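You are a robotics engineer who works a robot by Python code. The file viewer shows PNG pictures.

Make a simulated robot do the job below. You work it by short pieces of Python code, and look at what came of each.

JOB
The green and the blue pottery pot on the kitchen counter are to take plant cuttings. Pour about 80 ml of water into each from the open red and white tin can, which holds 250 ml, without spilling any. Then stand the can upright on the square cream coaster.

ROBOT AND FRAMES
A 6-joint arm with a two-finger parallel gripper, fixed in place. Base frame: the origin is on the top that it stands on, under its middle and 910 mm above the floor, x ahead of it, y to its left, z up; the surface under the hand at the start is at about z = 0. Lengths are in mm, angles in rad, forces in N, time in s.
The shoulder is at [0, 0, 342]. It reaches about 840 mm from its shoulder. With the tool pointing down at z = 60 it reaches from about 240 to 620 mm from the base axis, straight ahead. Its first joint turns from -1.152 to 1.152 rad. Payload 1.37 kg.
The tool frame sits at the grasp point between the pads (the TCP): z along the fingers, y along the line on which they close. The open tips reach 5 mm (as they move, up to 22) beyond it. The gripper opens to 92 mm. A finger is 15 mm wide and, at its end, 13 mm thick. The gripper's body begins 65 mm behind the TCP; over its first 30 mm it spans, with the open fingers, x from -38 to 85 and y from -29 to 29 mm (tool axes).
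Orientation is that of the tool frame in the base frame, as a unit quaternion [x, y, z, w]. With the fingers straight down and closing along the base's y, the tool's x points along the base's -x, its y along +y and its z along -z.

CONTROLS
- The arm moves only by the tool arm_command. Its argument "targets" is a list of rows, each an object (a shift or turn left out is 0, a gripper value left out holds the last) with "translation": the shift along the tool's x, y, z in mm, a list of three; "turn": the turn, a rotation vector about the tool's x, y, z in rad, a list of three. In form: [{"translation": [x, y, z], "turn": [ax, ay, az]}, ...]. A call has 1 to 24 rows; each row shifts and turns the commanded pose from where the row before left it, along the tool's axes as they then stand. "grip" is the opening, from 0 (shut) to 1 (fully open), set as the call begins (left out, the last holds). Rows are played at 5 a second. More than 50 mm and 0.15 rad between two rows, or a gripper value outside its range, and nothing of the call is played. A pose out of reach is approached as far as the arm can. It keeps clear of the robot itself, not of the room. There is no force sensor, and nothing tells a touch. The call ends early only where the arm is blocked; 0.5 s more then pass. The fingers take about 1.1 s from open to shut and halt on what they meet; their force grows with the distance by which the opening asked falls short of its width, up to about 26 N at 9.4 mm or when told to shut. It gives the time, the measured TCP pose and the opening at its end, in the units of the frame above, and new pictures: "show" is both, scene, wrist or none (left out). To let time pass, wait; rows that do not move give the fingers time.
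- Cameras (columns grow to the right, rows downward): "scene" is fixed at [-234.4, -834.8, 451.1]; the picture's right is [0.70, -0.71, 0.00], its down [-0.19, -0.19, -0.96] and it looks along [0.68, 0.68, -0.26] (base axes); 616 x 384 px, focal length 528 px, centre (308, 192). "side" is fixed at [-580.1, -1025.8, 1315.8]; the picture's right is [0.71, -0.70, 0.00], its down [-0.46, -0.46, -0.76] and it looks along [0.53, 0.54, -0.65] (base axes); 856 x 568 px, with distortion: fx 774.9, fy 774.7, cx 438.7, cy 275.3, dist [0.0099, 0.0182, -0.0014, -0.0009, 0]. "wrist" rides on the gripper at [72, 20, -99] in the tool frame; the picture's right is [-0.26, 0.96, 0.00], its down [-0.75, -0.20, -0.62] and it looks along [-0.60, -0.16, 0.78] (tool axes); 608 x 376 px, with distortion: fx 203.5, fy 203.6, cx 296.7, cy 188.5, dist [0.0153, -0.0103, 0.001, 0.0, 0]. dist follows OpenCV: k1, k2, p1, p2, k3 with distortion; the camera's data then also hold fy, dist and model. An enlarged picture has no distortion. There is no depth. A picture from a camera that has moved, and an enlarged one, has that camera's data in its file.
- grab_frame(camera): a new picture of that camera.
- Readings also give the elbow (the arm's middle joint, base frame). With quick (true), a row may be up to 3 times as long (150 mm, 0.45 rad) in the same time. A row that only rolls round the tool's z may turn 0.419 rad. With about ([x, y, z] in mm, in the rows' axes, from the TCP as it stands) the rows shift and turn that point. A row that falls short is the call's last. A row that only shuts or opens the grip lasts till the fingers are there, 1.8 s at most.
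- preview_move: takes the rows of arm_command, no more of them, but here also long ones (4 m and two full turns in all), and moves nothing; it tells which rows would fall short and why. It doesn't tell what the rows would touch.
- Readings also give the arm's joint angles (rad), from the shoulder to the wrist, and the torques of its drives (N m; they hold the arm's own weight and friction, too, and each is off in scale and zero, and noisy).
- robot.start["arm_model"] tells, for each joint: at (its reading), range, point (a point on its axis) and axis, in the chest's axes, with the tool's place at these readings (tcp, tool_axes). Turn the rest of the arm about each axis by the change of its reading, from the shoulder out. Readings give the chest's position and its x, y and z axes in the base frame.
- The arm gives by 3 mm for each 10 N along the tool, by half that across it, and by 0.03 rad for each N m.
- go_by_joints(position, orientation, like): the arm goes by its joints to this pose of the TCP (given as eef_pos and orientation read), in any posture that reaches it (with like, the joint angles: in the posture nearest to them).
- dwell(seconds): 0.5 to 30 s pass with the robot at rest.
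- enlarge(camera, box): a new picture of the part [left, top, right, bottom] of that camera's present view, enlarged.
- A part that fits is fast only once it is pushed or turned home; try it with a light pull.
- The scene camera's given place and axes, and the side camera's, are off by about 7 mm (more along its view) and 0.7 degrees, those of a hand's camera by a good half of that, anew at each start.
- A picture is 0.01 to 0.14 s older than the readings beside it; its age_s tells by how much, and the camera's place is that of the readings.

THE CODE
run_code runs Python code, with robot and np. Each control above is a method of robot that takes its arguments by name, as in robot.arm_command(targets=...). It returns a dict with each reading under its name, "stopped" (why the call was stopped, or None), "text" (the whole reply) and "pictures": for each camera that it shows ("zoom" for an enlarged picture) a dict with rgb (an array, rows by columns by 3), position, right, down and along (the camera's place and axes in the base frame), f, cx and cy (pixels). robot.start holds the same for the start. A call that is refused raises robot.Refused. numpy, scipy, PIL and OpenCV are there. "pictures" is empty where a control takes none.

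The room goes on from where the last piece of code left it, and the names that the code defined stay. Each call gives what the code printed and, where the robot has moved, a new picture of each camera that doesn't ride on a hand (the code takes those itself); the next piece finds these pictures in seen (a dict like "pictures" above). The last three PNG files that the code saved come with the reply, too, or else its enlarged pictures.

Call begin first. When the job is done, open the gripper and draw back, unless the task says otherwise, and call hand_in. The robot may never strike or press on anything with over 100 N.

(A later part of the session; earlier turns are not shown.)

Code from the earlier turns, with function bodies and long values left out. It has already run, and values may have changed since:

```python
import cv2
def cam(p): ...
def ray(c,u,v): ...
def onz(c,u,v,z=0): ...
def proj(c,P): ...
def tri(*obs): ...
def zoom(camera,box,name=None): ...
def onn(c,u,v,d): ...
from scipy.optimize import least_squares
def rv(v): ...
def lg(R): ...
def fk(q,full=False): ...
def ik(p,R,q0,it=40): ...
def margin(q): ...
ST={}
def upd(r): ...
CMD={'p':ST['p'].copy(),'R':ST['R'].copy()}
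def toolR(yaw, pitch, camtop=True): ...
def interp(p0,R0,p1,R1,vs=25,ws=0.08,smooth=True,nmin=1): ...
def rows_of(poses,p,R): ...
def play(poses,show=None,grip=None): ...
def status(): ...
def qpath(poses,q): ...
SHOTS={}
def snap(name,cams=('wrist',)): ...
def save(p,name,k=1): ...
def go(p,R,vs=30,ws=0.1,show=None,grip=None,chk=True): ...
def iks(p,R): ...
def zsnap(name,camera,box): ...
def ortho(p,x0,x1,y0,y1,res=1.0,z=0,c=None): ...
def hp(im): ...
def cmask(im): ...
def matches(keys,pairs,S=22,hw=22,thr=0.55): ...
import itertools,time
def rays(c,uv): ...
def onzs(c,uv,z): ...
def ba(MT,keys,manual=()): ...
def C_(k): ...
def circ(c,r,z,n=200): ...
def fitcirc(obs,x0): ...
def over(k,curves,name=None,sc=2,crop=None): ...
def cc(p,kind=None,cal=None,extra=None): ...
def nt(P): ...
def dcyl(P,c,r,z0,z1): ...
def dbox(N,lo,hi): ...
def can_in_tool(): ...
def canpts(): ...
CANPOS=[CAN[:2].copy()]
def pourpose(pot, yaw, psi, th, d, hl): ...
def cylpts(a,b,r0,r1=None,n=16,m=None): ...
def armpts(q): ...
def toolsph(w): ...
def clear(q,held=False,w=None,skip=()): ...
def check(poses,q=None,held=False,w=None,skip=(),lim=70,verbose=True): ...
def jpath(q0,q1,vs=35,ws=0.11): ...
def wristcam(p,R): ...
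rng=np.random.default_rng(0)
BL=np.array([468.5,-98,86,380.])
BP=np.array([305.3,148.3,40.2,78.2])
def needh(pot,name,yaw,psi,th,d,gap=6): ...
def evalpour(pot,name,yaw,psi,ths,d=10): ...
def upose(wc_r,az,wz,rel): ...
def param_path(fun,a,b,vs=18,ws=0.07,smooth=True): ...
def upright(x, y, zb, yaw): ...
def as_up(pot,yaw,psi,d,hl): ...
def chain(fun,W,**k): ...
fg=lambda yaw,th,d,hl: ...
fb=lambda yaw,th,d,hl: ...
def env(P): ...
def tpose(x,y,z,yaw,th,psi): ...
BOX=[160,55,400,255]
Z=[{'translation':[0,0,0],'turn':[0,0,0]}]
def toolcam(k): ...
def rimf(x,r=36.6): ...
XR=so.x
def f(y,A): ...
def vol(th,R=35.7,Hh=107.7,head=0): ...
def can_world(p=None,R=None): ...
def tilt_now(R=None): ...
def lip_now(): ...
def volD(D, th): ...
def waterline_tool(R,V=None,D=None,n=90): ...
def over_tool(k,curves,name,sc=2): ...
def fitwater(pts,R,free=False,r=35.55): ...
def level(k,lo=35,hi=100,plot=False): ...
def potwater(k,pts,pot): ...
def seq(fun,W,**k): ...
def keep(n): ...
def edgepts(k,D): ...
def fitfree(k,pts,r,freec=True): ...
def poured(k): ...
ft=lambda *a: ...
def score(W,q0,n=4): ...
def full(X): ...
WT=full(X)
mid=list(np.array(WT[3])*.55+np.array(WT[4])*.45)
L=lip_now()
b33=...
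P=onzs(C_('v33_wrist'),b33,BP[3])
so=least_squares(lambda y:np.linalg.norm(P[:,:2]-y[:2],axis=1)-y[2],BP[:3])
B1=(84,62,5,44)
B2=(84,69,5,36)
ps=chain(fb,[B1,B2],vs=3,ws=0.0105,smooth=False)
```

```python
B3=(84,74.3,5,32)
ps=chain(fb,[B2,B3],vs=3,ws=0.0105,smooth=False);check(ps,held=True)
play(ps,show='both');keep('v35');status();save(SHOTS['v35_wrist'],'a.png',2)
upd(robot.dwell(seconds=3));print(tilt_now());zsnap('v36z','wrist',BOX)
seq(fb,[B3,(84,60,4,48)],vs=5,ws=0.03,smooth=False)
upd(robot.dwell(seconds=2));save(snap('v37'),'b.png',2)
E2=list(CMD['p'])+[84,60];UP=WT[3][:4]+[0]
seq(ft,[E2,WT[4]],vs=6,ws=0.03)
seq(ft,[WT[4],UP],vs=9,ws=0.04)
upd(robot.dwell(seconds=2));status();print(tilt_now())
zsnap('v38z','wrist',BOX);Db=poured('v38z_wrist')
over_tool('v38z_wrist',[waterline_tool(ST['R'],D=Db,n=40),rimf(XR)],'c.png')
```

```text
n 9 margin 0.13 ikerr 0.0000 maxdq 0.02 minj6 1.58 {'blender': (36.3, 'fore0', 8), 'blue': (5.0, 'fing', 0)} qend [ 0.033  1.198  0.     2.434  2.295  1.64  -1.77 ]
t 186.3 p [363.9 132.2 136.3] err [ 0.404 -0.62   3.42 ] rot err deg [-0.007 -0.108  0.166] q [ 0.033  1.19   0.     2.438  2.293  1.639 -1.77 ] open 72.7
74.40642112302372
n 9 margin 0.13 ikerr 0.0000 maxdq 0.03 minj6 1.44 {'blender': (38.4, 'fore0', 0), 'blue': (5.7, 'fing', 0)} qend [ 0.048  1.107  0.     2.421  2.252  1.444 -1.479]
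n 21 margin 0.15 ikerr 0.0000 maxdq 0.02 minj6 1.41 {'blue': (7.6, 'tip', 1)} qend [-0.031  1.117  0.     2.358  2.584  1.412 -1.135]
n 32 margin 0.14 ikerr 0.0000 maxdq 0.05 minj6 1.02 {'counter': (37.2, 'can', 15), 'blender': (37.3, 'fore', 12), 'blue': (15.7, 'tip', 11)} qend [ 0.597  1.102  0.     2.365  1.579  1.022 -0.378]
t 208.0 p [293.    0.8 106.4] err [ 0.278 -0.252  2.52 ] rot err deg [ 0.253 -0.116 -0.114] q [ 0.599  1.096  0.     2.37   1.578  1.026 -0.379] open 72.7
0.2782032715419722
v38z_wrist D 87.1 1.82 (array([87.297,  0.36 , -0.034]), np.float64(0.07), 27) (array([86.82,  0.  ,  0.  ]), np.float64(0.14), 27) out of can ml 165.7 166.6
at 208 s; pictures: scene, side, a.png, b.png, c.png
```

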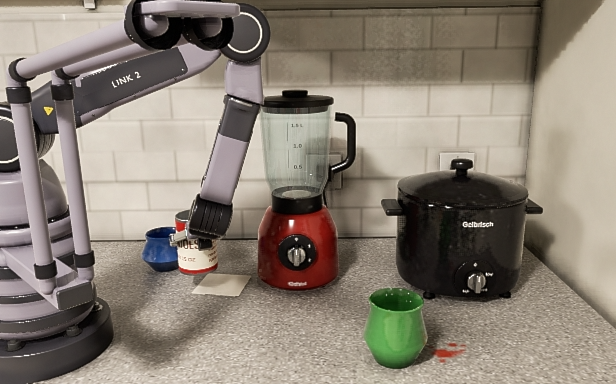

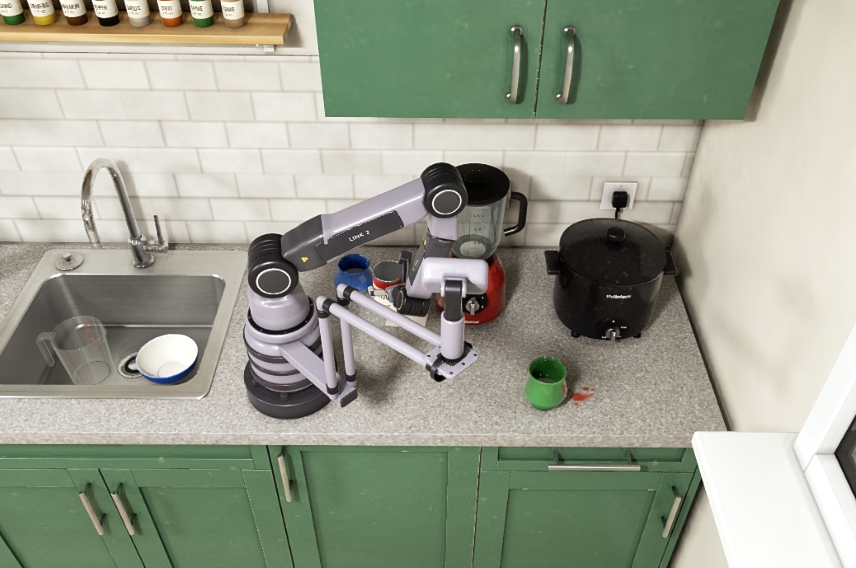

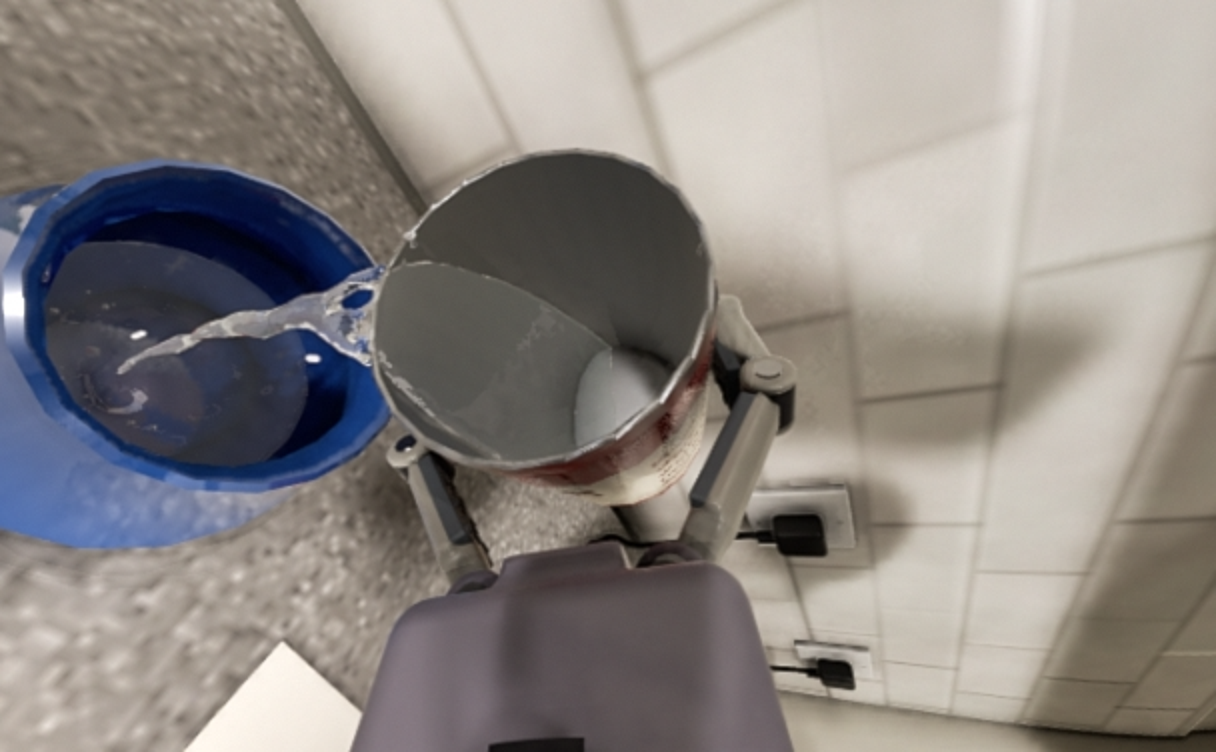

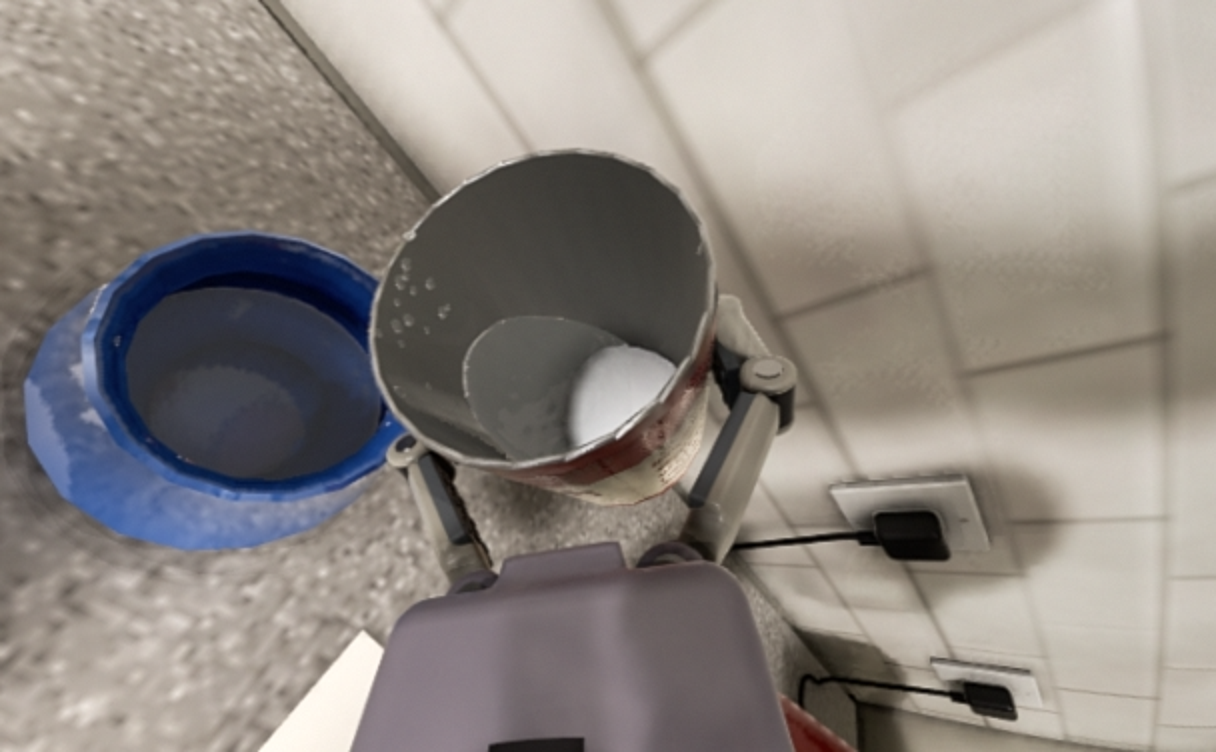

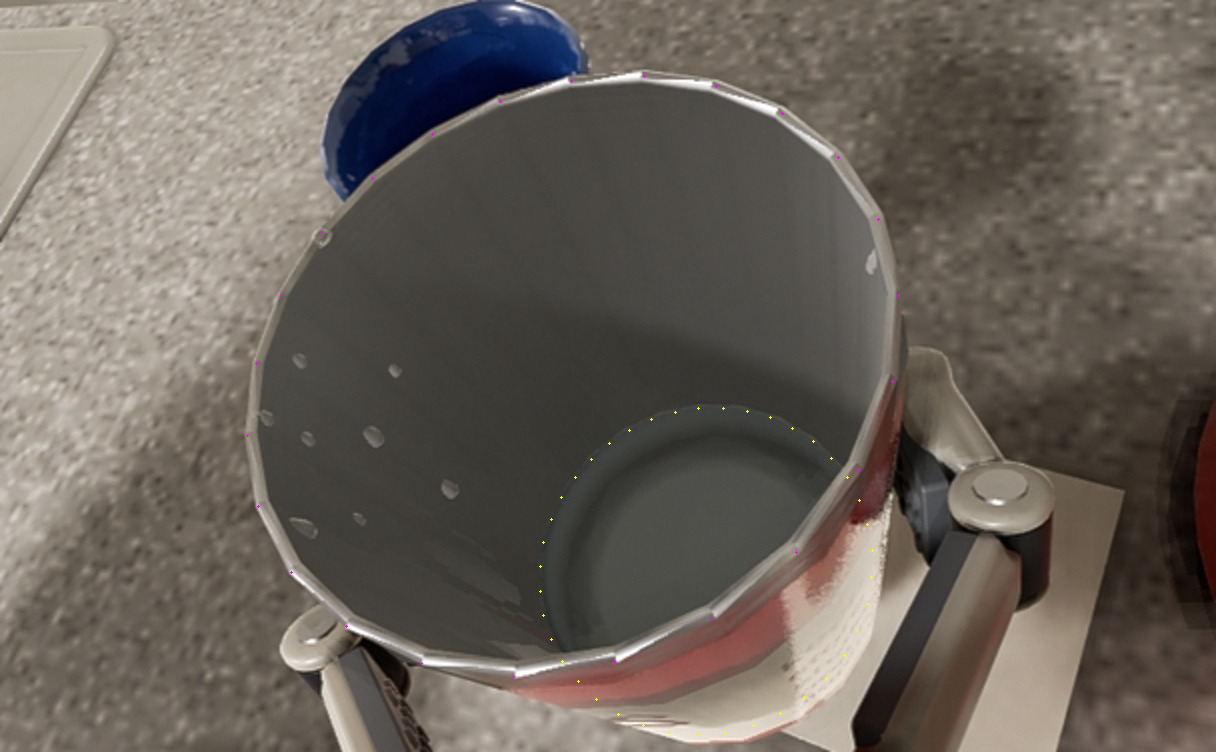

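```python
c7=C_('v7y_wrist') if False else cc(SHOTS['v7y_wrist'],'wrist')
K=np.array([onz(c7,u/2-.25,v/2-.25,1) for u,v in [(386,71),(624,127),(506,379),(297,334)]]);print(K,K.mean(0))
print(onz(C_('v38z_wrist'),1124/2,490/2,1),onz(C_('v33_wrist'),372/2,628/2,1),onz(C_('v37_wrist'),363/2,630/2,1))
c=cc(SHOTS['v31z_scene'],'scene');K2=np.array([onz(c,u/2-.25,v/2-.25,1) for u,v in [(471,727),(513,677),(619,682),(586,734)]]);print(K2,K2.mean(0))
COA=np.array([332.3,-16.0])
cb=can_world(CMD['p'],CMD['R'])[0]
U0=(cb[0],cb[1],cb[2]-110,UP[3]);U1=(COA[0]-1,COA[1]+1,14,42)
seq(upright,[U0,(320,-12,34,46),U1],vs=7,ws=0.04);upd(robot.dwell(seconds=1));status()
p=snap('v39',('wrist','scene','side'));print(can_world()[0])
save(p,'a.png',2);save(zsnap('v39z','scene',[160,195,320,315]),'b.png',2)
```

```text
[[322.424 -83.177   1.   ]
 [267.825  -5.95    1.   ]
 [345.109  48.643   1.   ]
 [399.733 -28.406   1.   ]] [333.773 -17.223   1.   ]
[400.973 -29.32    1.   ] [344.035  45.539   1.   ] [343.727  46.675   1.   ]
[[266.191  -9.203   1.   ]
 [344.588  47.245   1.   ]
 [400.265 -26.955   1.   ]
 [320.85  -84.573   1.   ]] [332.973 -18.371   1.   ]
n 19 margin 0.12 ikerr 0.0000 maxdq 0.04 minj6 1.02 {'counter': (14.5, 'can', 18), 'blender': (22.4, 'tip', 18)} qend [ 0.555  1.222  0.     2.405  2.063  1.239 -0.495]
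t 213.1 p [331.7 -14.5  78.4] err [0.045 0.851 2.183] rot err deg [ 0.129 -0.039  0.019] q [ 0.55   1.216  0.     2.412  2.066  1.241 -0.492] open 72.7
[331.312 -14.257 126.184]
at 213 s; pictures: scene, side, a.png, b.png
```

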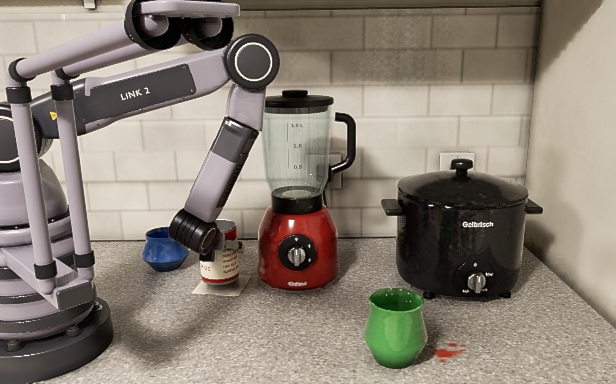

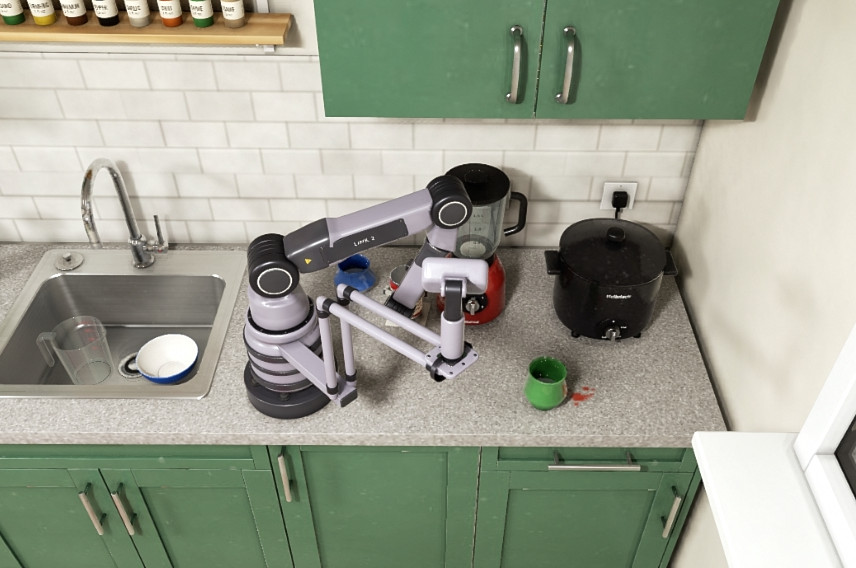

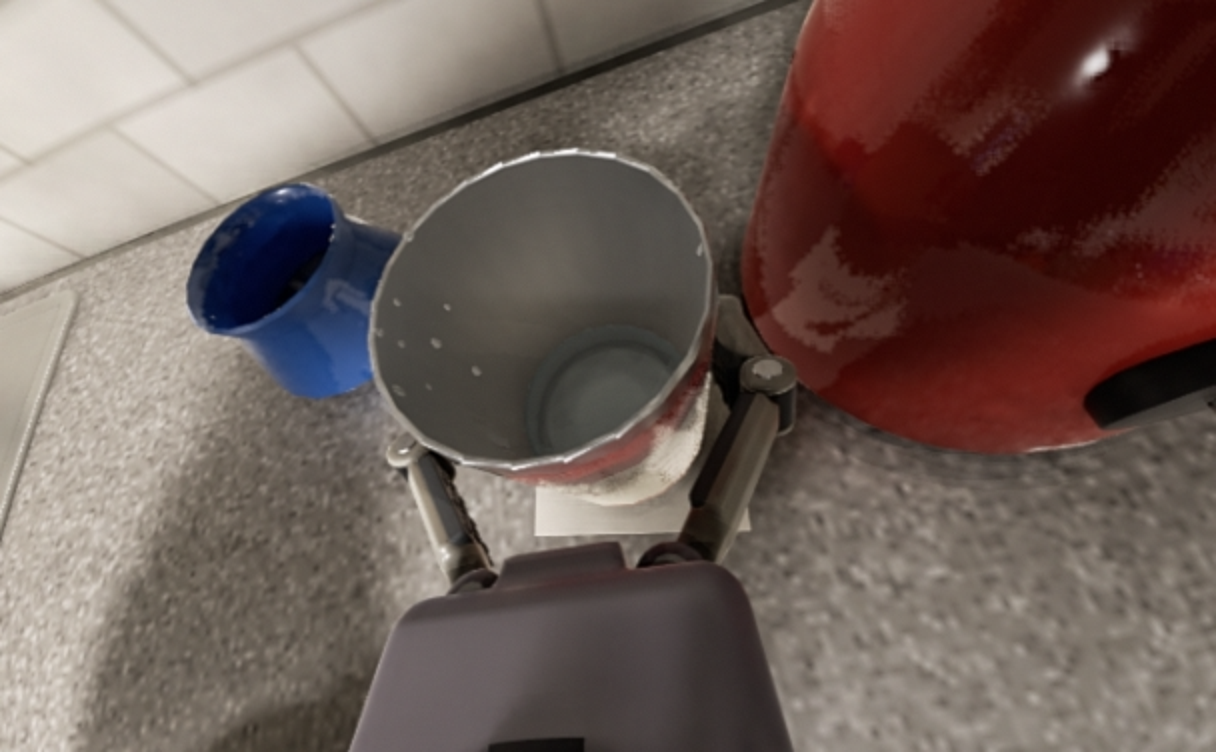

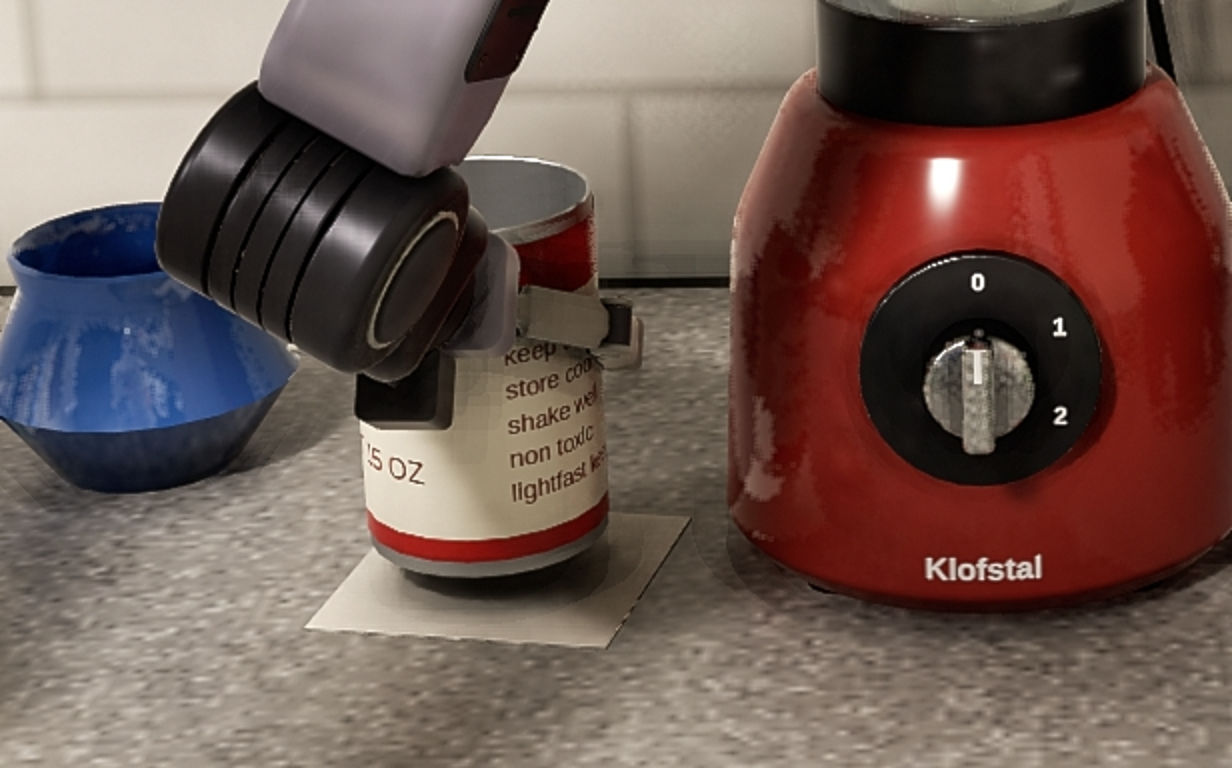

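```python
U2=(332.8,-18.0,2.0,42)
ps=chain(upright,[U1,U2],vs=3);check(ps,held=True);play(ps)
def rep():
    upd(robot.dwell(seconds=0.5));print('cmd z %.1f read z %.1f fk z %.1f'%(CMD['p'][2],ST['p'][2],fk(ST['q'])[0][2]),'bottom',round(can_world()[0][2]-110,1),ST['r']['joint torques'])
rep();zs=[zoom('scene',[185,255,265,305])['rgb']]
for i in range(4):
    play([(CMD['p']-[0,0,1.0],CMD['R'])]);rep();zs.append(zoom('scene',[185,255,265,305])['rgb'])
def shift(a,b,box):
    g=lambda im:cv2.cvtColor(im[box[1]:box[3],box[0]:box[2]],cv2.COLOR_RGB2GRAY).astype(np.float32)
    M=np.eye(2,3,dtype=np.float32);_,M=cv2.findTransformECC(g(a),g(b),M,cv2.MOTION_TRANSLATION);return M[:,2]
for a,b in zip(zs,zs[1:]): print(shift(a,b,(200,90,390,220))/4.0)
save(zs[-1],'a.png',2)
```

```text
n 6 margin 0.16 ikerr 0.0000 maxdq 0.01 minj6 1.24 {'counter': (2.5, 'can', 5), 'blender': (19.7, 'tip', 5), 'blue': (68.3, 'tip', 1)} qend [ 0.562  1.256  0.     2.371  2.058  1.236 -0.498]
cmd z 64.2 read z 67.2 fk z 66.4 bottom 5.0 [0.34, -11.54, -0.34, 1.82, -0.3, 0.78, -0.08]
cmd z 63.2 read z 65.1 fk z 65.7 bottom 2.9 [0.32, -11.36, -0.48, 1.98, -0.28, 0.78, -0.1]
cmd z 62.2 read z 64.0 fk z 64.8 bottom 1.8 [0.08, -10.89, -0.45, 1.74, -0.27, 0.78, -0.09]
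cmd z 61.2 read z 64.1 fk z 64.0 bottom 1.9 [0.63, -10.62, -0.23, 1.66, -0.19, 0.49, -0.09]
cmd z 60.2 read z 64.0 fk z 63.7 bottom 1.8 [0.8, -9.36, -0.67, 1.3, 0.28, -0.58, -0.07]
[0.098 1.122]
[1.033 0.836]
[0.045 0.776]
[ 0.026 -0.013]
at 219 s; pictures: scene, side, a.png
```

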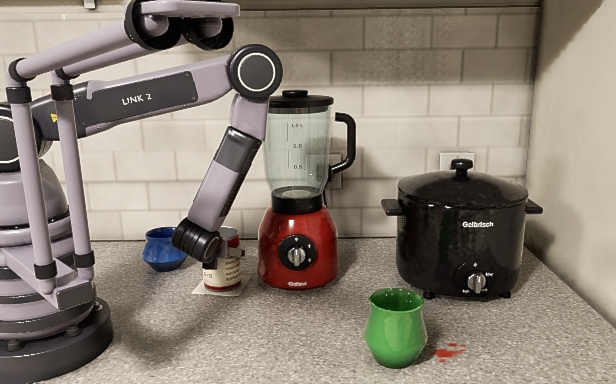

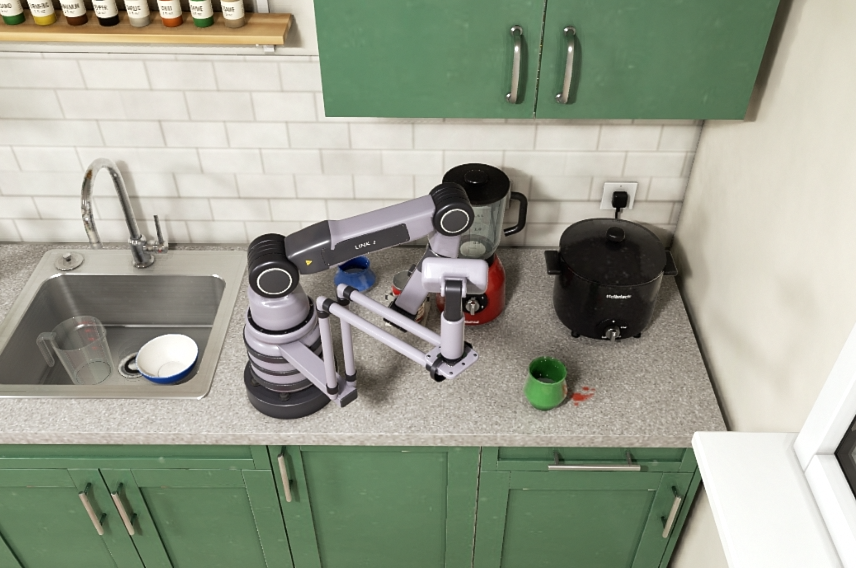

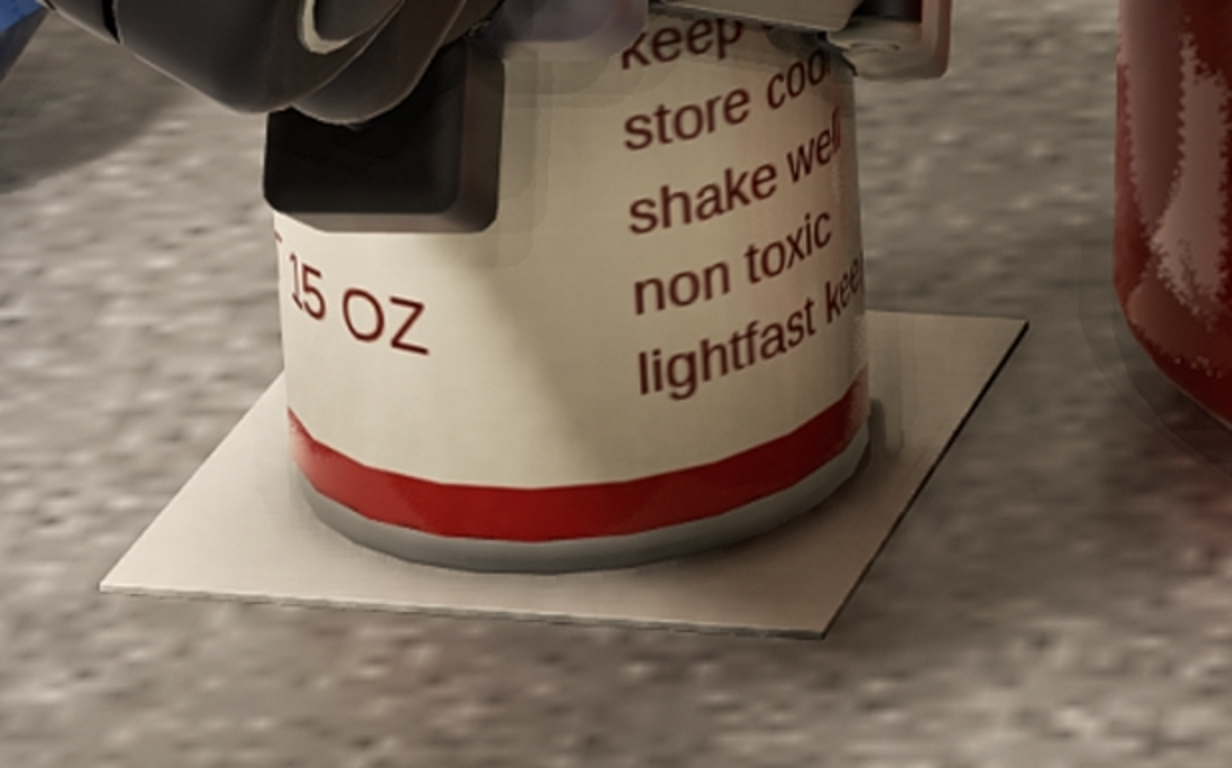

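```python
play([(CMD['p']+[0,0,0.9],CMD['R'])])
upd(robot.arm_command(targets=Z*3,grip=0.84));status()
upd(robot.arm_command(targets=Z*3,grip=0.98));status()
CANPOS[0]=can_world()[0][:2].copy();print(CANPOS)
p=snap('v40',('wrist','scene','side'));save(p,'a.png',2);save(zsnap('v40z','scene',[160,195,320,315]),'b.png',2)
h=np.array([np.cos(np.radians(42)),np.sin(np.radians(42)),0])
P1=CMD['p']-10*h+[0,0,78]
out1=interp(CMD['p'],CMD['R'],P1,CMD['R'],8,0.05);o=check(out1,w=90)
P2=np.array([310,-130,190.]);R2=toolR(20,36)
out2=interp(P1,CMD['R'],P2,R2,14,0.05);o=check(out2,o['q'],w=90)
P3=np.array([330,-260,260.]);R3=toolR(-10,55)
out3=interp(P2,R2,P3,R3,18,0.06);o=check(out3,o['q'],w=90)
```

```text
t 220.0 p [333.9 -18.7  62.2] err [ 0.745 -0.349  1.083] rot err deg [ 0.129 -0.039  0.019] q [ 0.562  1.262  0.     2.367  2.056  1.237 -0.496] open 77.6
t 221.2 p [333.8 -18.7  62.2] err [ 0.645 -0.349  1.083] rot err deg [ 0.129 -0.039  0.019] q [ 0.562  1.262  0.     2.367  2.056  1.237 -0.496] open 90.3
[array([333.412, -18.457])]
n 15 margin 0.05 ikerr 0.0000 maxdq 0.03 minj6 1.17 {'cab': (61.8, 'elbow', 14), 'counter': (50.6, 'tip', 0), 'blender': (12.4, 'tip', 0), 'blue': (62.9, 'tip', 0), 'can': (4.8, 'tip', 4)} qend [ 0.601  1.005  0.     2.515  1.987  1.174 -0.402]
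n 13 margin -0.01 ikerr 0.0000 maxdq 0.03 minj6 1.01 {'cab': (63.0, 'elbow', 0), 'blender': (16.0, 'tip', 1), 'can': (21.1, 'tip', 0)} qend [ 0.846  0.738  0.     2.577  2.052  1.015 -0.19 ]
n 16 margin -0.01 ikerr 0.0000 maxdq 0.10 minj6 0.36 {} qend [0.83  0.418 0.    2.261 1.688 0.36  0.884]
at 221 s; pictures: scene, side, a.png, b.png
```

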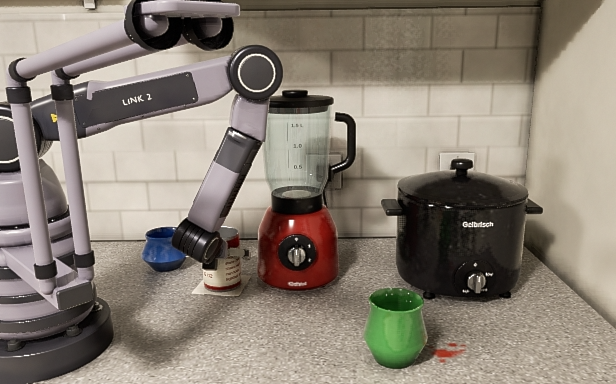

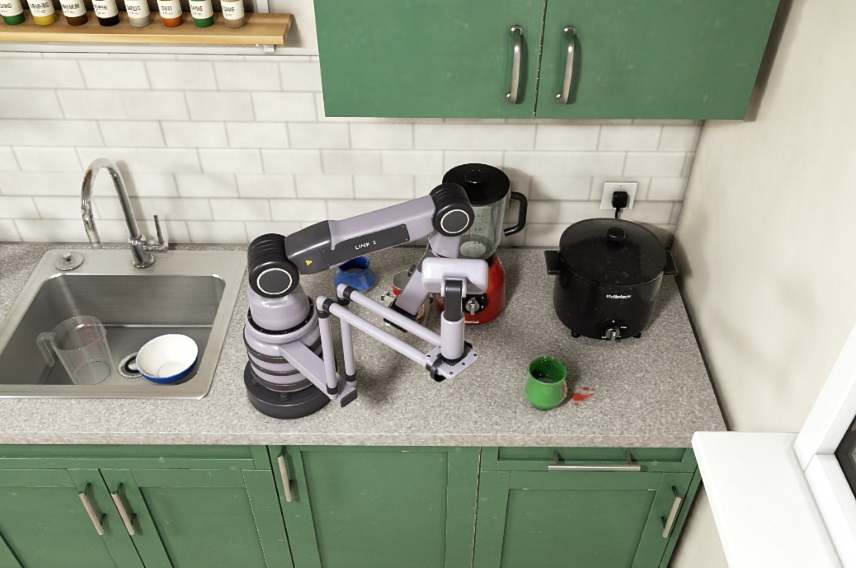

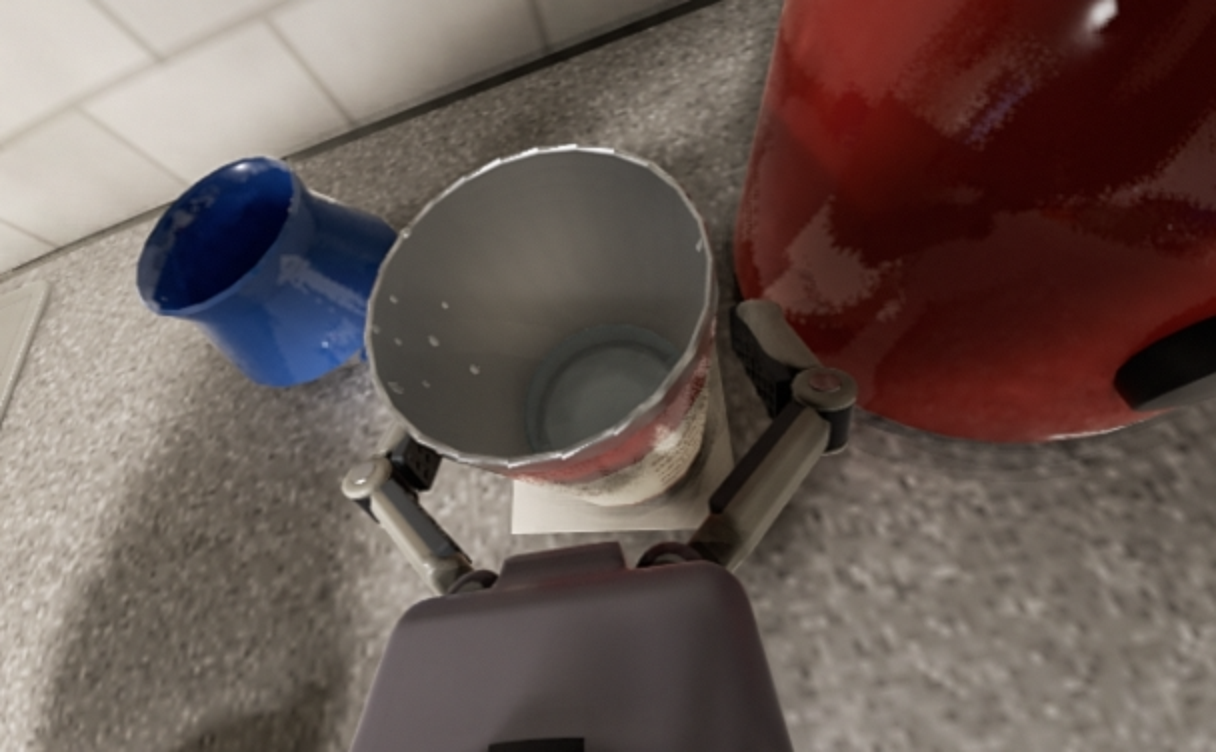

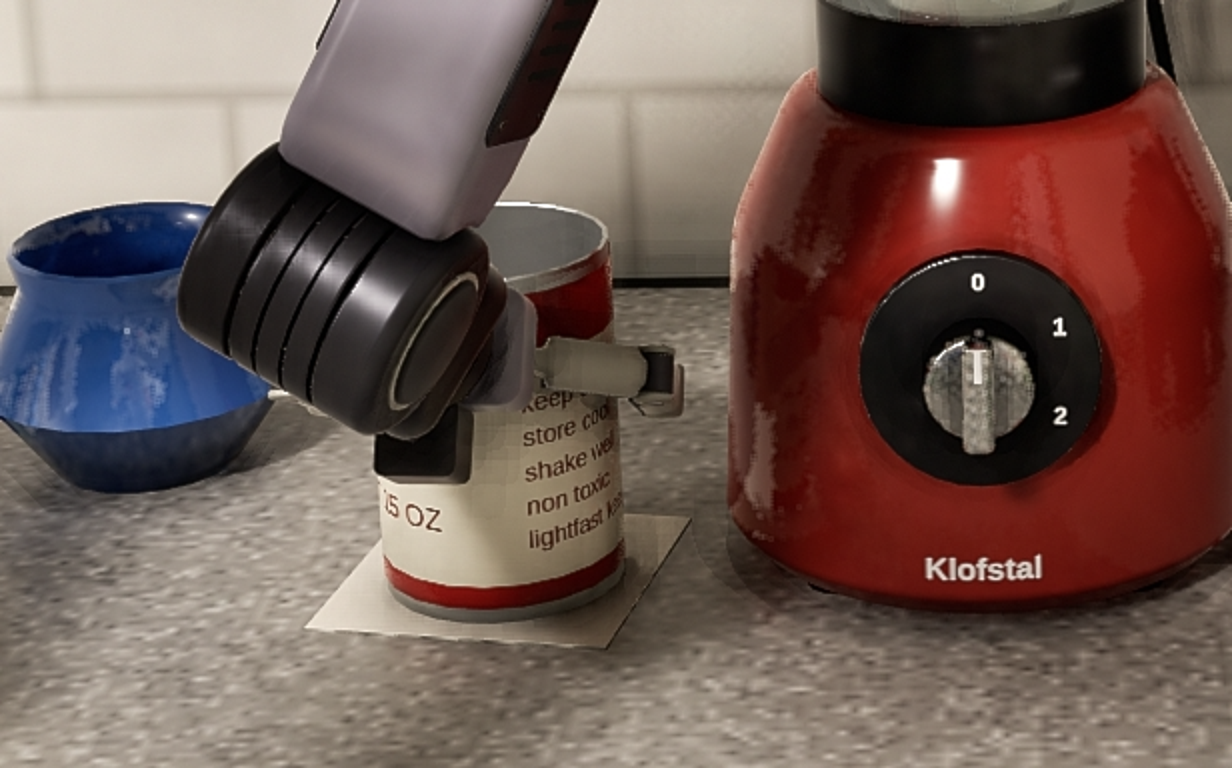

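```python
P1=CMD['p']-5*h+[0,0,74]
out1=interp(CMD['p'],CMD['R'],P1,CMD['R'],8,0.05);o1=check(out1,w=90)
qe=np.array([0.88,0.9,0,2.45,1.95,1.15,-0.38]);qf=np.array([0.9,0.62,0,2.25,1.8,1.0,-0.1])
out2=jpath(o1['q'],qe,14,0.05);o2=check(out2,o1['q'],w=90)
out3=jpath(qe,qf,20,0.06);o3=check(out3,qe,w=92);print(fk(qe)[0],fk(qf)[0])
assert min(o1['mg'],o2['mg'],o3['mg'])>0.04 and o1['minc']>3 and min(o2['minc'],o3['minc'])>12
play(out1);status();save(zsnap('v41z','scene',[160,165,320,315]),'a.png',2)
play(out2);play(out3,grip=1.0);status()
p=snap('v42',('wrist','scene','side'));save(p,'b.png',2)
save(zsnap('v42z','scene',[130,200,290,310]),'c.png',2)
```

```text
n 14 margin 0.06 ikerr 0.0000 maxdq 0.03 minj6 1.18 {'cab': (57.1, 'elbow', 13), 'counter': (50.6, 'tip', 0), 'blender': (12.4, 'tip', 0), 'blue': (62.9, 'tip', 0), 'can': (4.8, 'tip', 5)} qend [ 0.581  1.018  0.     2.505  2.006  1.182 -0.402]
n 14 margin 0.06 ikerr 0.0000 maxdq 0.03 minj6 1.15 {'cab': (58.2, 'elbow', 0), 'blender': (3.9, 'tip', 4), 'mast': (68.0, 'upper', 13), 'can': (15.9, 'tip', 1)} qend [ 0.88  0.9   0.    2.45  1.95  1.15 -0.38]
n 10 margin 0.12 ikerr 0.0000 maxdq 0.04 minj6 1.00 {'blender': (52.5, 'tip', 0), 'mast': (66.2, 'upper', 5), 'can': (56.7, 'tip', 0)} qend [ 0.9   0.62  0.    2.25  1.8   1.   -0.1 ]
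[ 330.065 -141.098  168.013] [ 374.343 -215.947  261.909]
Traceback (most recent call last):
  File "code55", line 7, in <module>
    assert min(o1['mg'],o2['mg'],o3['mg'])>0.04 and o1['minc']>3 and min(o2['minc'],o3['minc'])>12
           ^^^^^^^^^^^^^^^^^^^^^^^^^^^^^^^^^^^^^^^^^^^^^^^^^^^^^^^^^^^^^^^^^^^^^^^^^^^^^^^^^^^^^^^
AssertionError
at 221 s; pictures: none, as the robot has not moved
```

```python
q1=o1['q'];qf=np.array([0.9,0.7,0,2.42,1.7,1.15,-0.3])
def sc2(qm):
    if margin(qm)<0.06: return -99
    ds=[]
    for a,b in ((q1,qm),(qm,qf)):
        for u in np.linspace(.15,1,7):
            cl=clear(a+(b-a)*u,w=90);ds.append(min(v[0]*(0.7 if k=='cab' else 1.3 if k=='can' else 1) for k,v in cl.items()))
    return -3*np.log(np.exp(-np.array(ds)/3).sum())-3*np.linalg.norm(qm-q1)
qm=np.array([0.65,0.88,0,2.5,1.8,1.3,-0.4]);b=sc2(qm);t0=time.time()
while time.time()-t0<15:
    y=qm+rng.normal(size=7)*[.03,.03,0,.01,.05,.05,.04];s_=sc2(y)
    if s_>b: qm,b=y,s_
print(qm,b,fk(qm)[0],fk(qf)[0])
out2=jpath(q1,qm,12,0.05);o2=check(out2,q1,w=90)
out3=jpath(qm,qf,16,0.06);o3=check(out3,qm,w=92)
```

```text
[ 0.799  0.483  0.     2.47   0.133  0.383 -0.311] 34.666806974061906 [ 173.954 -164.983  184.239] [ 333.567 -137.847  236.901]
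n 60 margin 0.06 ikerr 0.0000 maxdq 0.05 minj6 0.38 {'cab': (57.1, 'elbow', 0), 'blender': (14.5, 'tip', 0), 'base': (49.5, 'cam', 50), 'can': (17.1, 'tip', 0)} qend [ 0.799  0.483  0.     2.47   0.133  0.383 -0.311]
n 48 margin 0.10 ikerr 0.0000 maxdq 0.05 minj6 0.38 {'blender': (42.2, 'tip', 40), 'base': (50.7, 'cam', 2), 'mast': (65.5, 'upper', 46)} qend [ 0.9   0.7   0.    2.42  1.7   1.15 -0.3 ]
at 221 s; pictures: none, as the robot has not moved
```

```python
qm2=q1+0.3*(qm-q1);qf=np.array([0.9,0.6,0,2.42,1.45,0.95,-0.3])
out2=jpath(q1,qm2,12,0.05);o2=check(out2,q1,w=90)
out3=jpath(qm2,qf,16,0.06);o3=check(out3,qm2,w=92);print(fk(qm2)[0],fk(qf)[0])
assert min(o1['mg'],o2['mg'],o3['mg'])>0.04 and o1['minc']>3 and min(o2['minc'],o3['minc'])>12
play(out1);status();save(zsnap('v41z','scene',[160,165,320,315]),'a.png',2)
play(out2);play(out3,grip=1.0);status()
p=snap('v42',('wrist','scene','side'));save(p,'b.png',2)
save(zsnap('v42z','scene',[130,200,290,310]),'c.png',2)
```

```text
n 18 margin 0.06 ikerr 0.0000 maxdq 0.05 minj6 0.94 {'cab': (57.1, 'elbow', 0), 'blender': (14.8, 'tip', 0), 'can': (17.2, 'tip', 0)} qend [ 0.647  0.858  0.     2.495  1.444  0.942 -0.375]
n 14 margin 0.07 ikerr 0.0000 maxdq 0.03 minj6 0.94 {'blender': (50.4, 'tip', 8), 'can': (48.3, 'tip', 0)} qend [ 0.9   0.6   0.    2.42  1.45  0.95 -0.3 ]
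[268.313  -7.497 164.354] [ 300.994 -127.27   230.476]
t 224.3 p [328.4 -21.1 137. ] err [-1.039  0.597  1.883] rot err deg [ 0.129 -0.039  0.019] q [ 0.581  1.014  0.     2.508  2.005  1.183 -0.398] open 90.3
t 231.4 p [ 300.7 -126.4  233.1] err [-0.294  0.87   2.624] rot err deg [-0.002 -0.078 -0.024] q [ 0.899  0.593  0.     2.419  1.443  0.953 -0.29 ] open 90.3
at 231 s; pictures: scene, side, a.png, b.png, c.png
```

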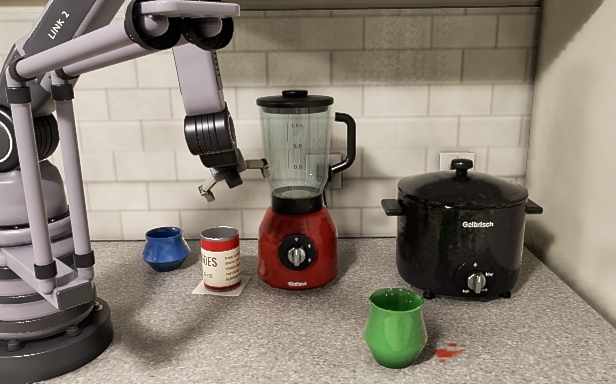

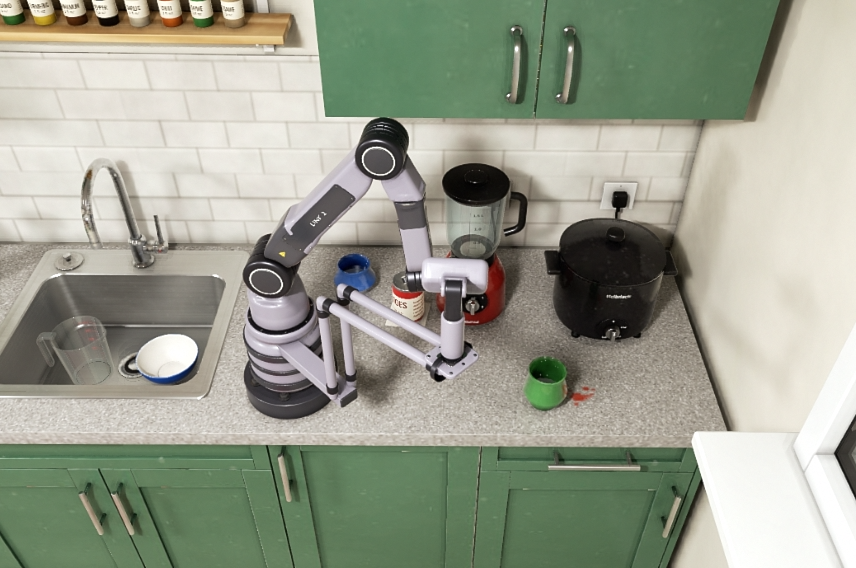

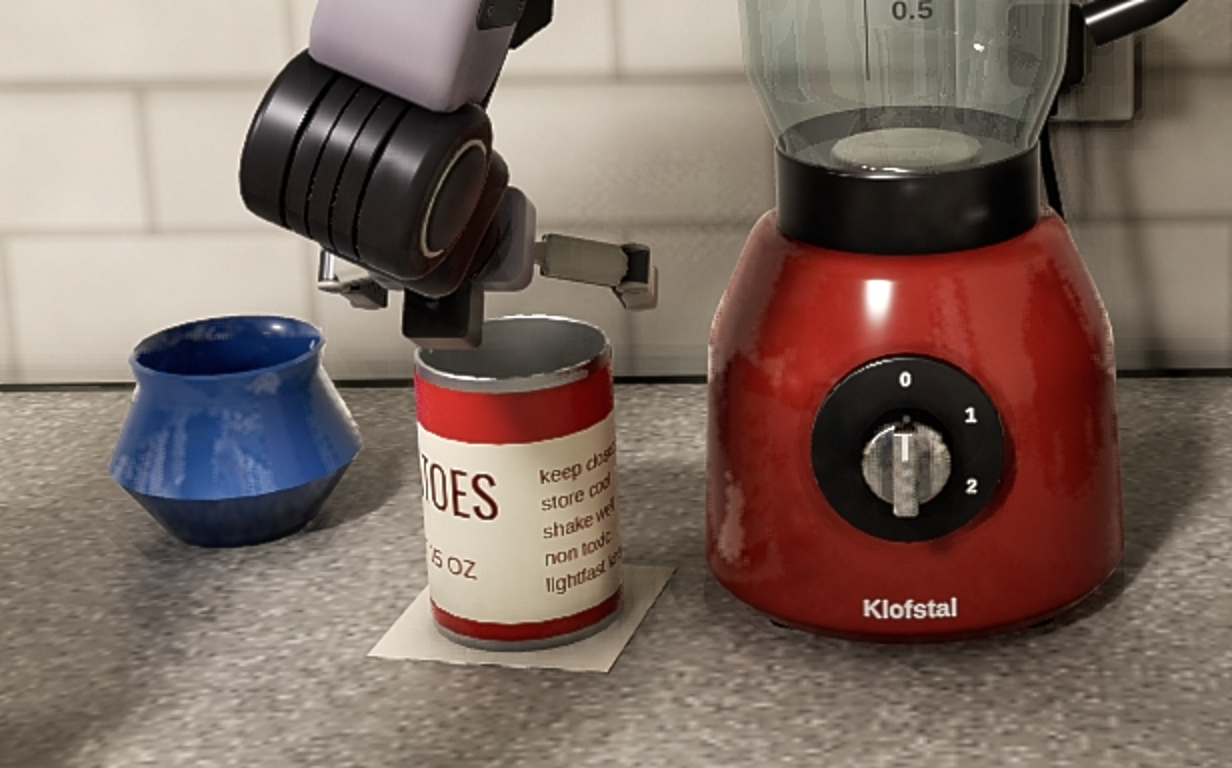

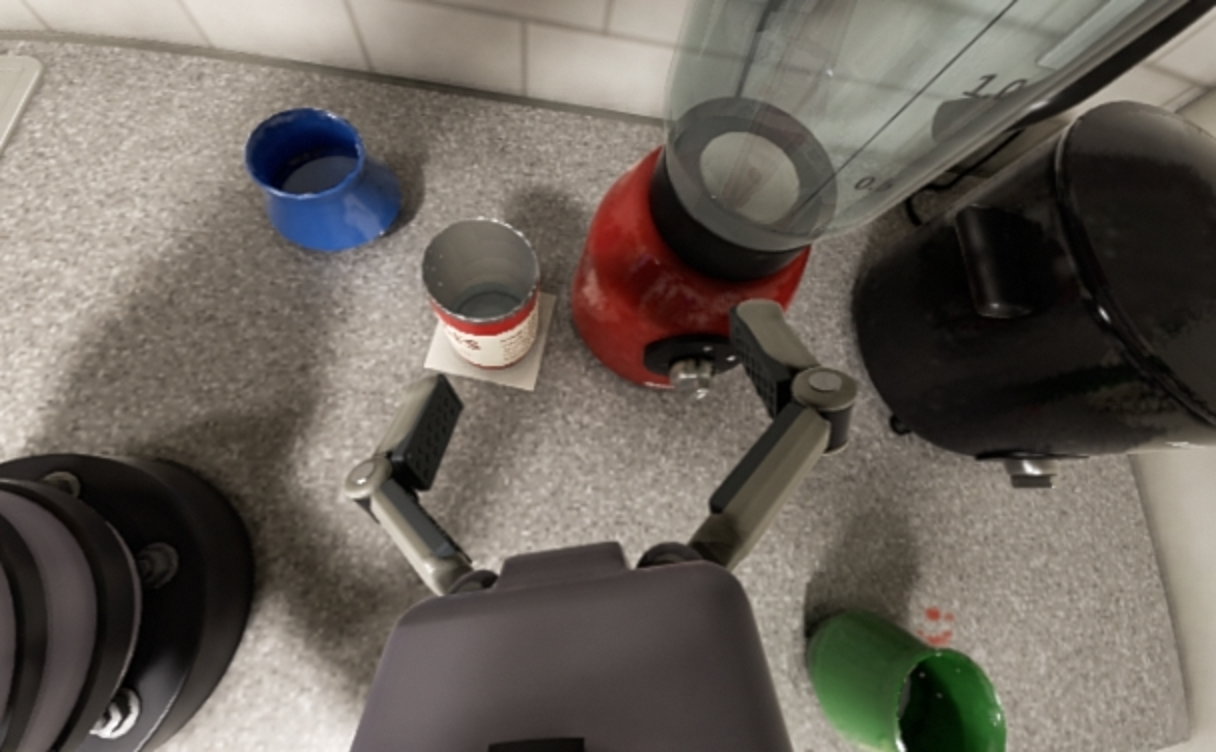

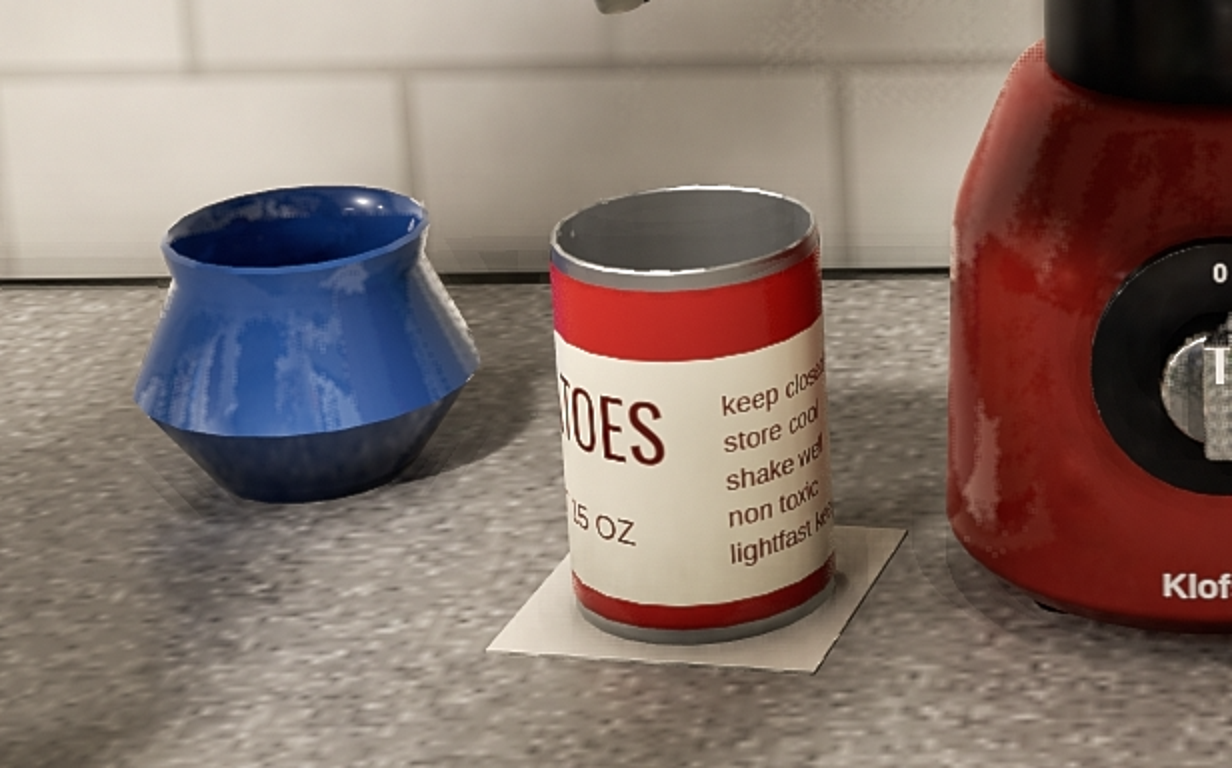

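```python
qg2=np.array([0.9,0.5,0,2.25,1.1,0.85,-0.2])
ps=jpath(qf,qg2,16,0.06);o=check(ps,lim=200);assert o['minc']>35
play(ps);upd(robot.dwell(seconds=1));status()
snap('v43',('wrist','scene','side'))
for nm,box in (('blue',(140,222,192,275)),('blender',(255,90,360,292)),('cooker',(385,155,545,250)),('green',(360,285,430,370))):
    print(nm,shift(SHOTS['v7_scene']['rgb'],SHOTS['v43_scene']['rgb'],box))
a=zoom('side',[490,290,680,420]);save(a,'a.png')
b=zoom('side',[310,235,520,345]);save(b,'b.png')
save(SHOTS['v43_wrist'],'c.png',2)
```

```text
n 10 margin 0.15 ikerr 0.0000 maxdq 0.05 minj6 0.85 {'cab': (137.4, 'elbow', 9), 'blender': (53.2, 'tip', 2), 'base': (156.1, 'fore', 0), 'mast': (70.4, 'upper', 0), 'can': (111.5, 'tip', 0)} qend [ 0.9   0.5   0.    2.25  1.1   0.85 -0.2 ]
t 234.9 p [ 302.7 -171.7  251.3] err [ 0.773 -0.216  1.579] rot err deg [0.148 0.043 0.22 ] q [ 0.899  0.497  0.     2.246  1.091  0.855 -0.19 ] open 90.3
blue [ 0.111 -0.061]
blender [0.355 0.175]
cooker [-0.112  0.041]
green [0.009 0.011]
at 235 s; pictures: scene, side, a.png, b.png, c.png
```

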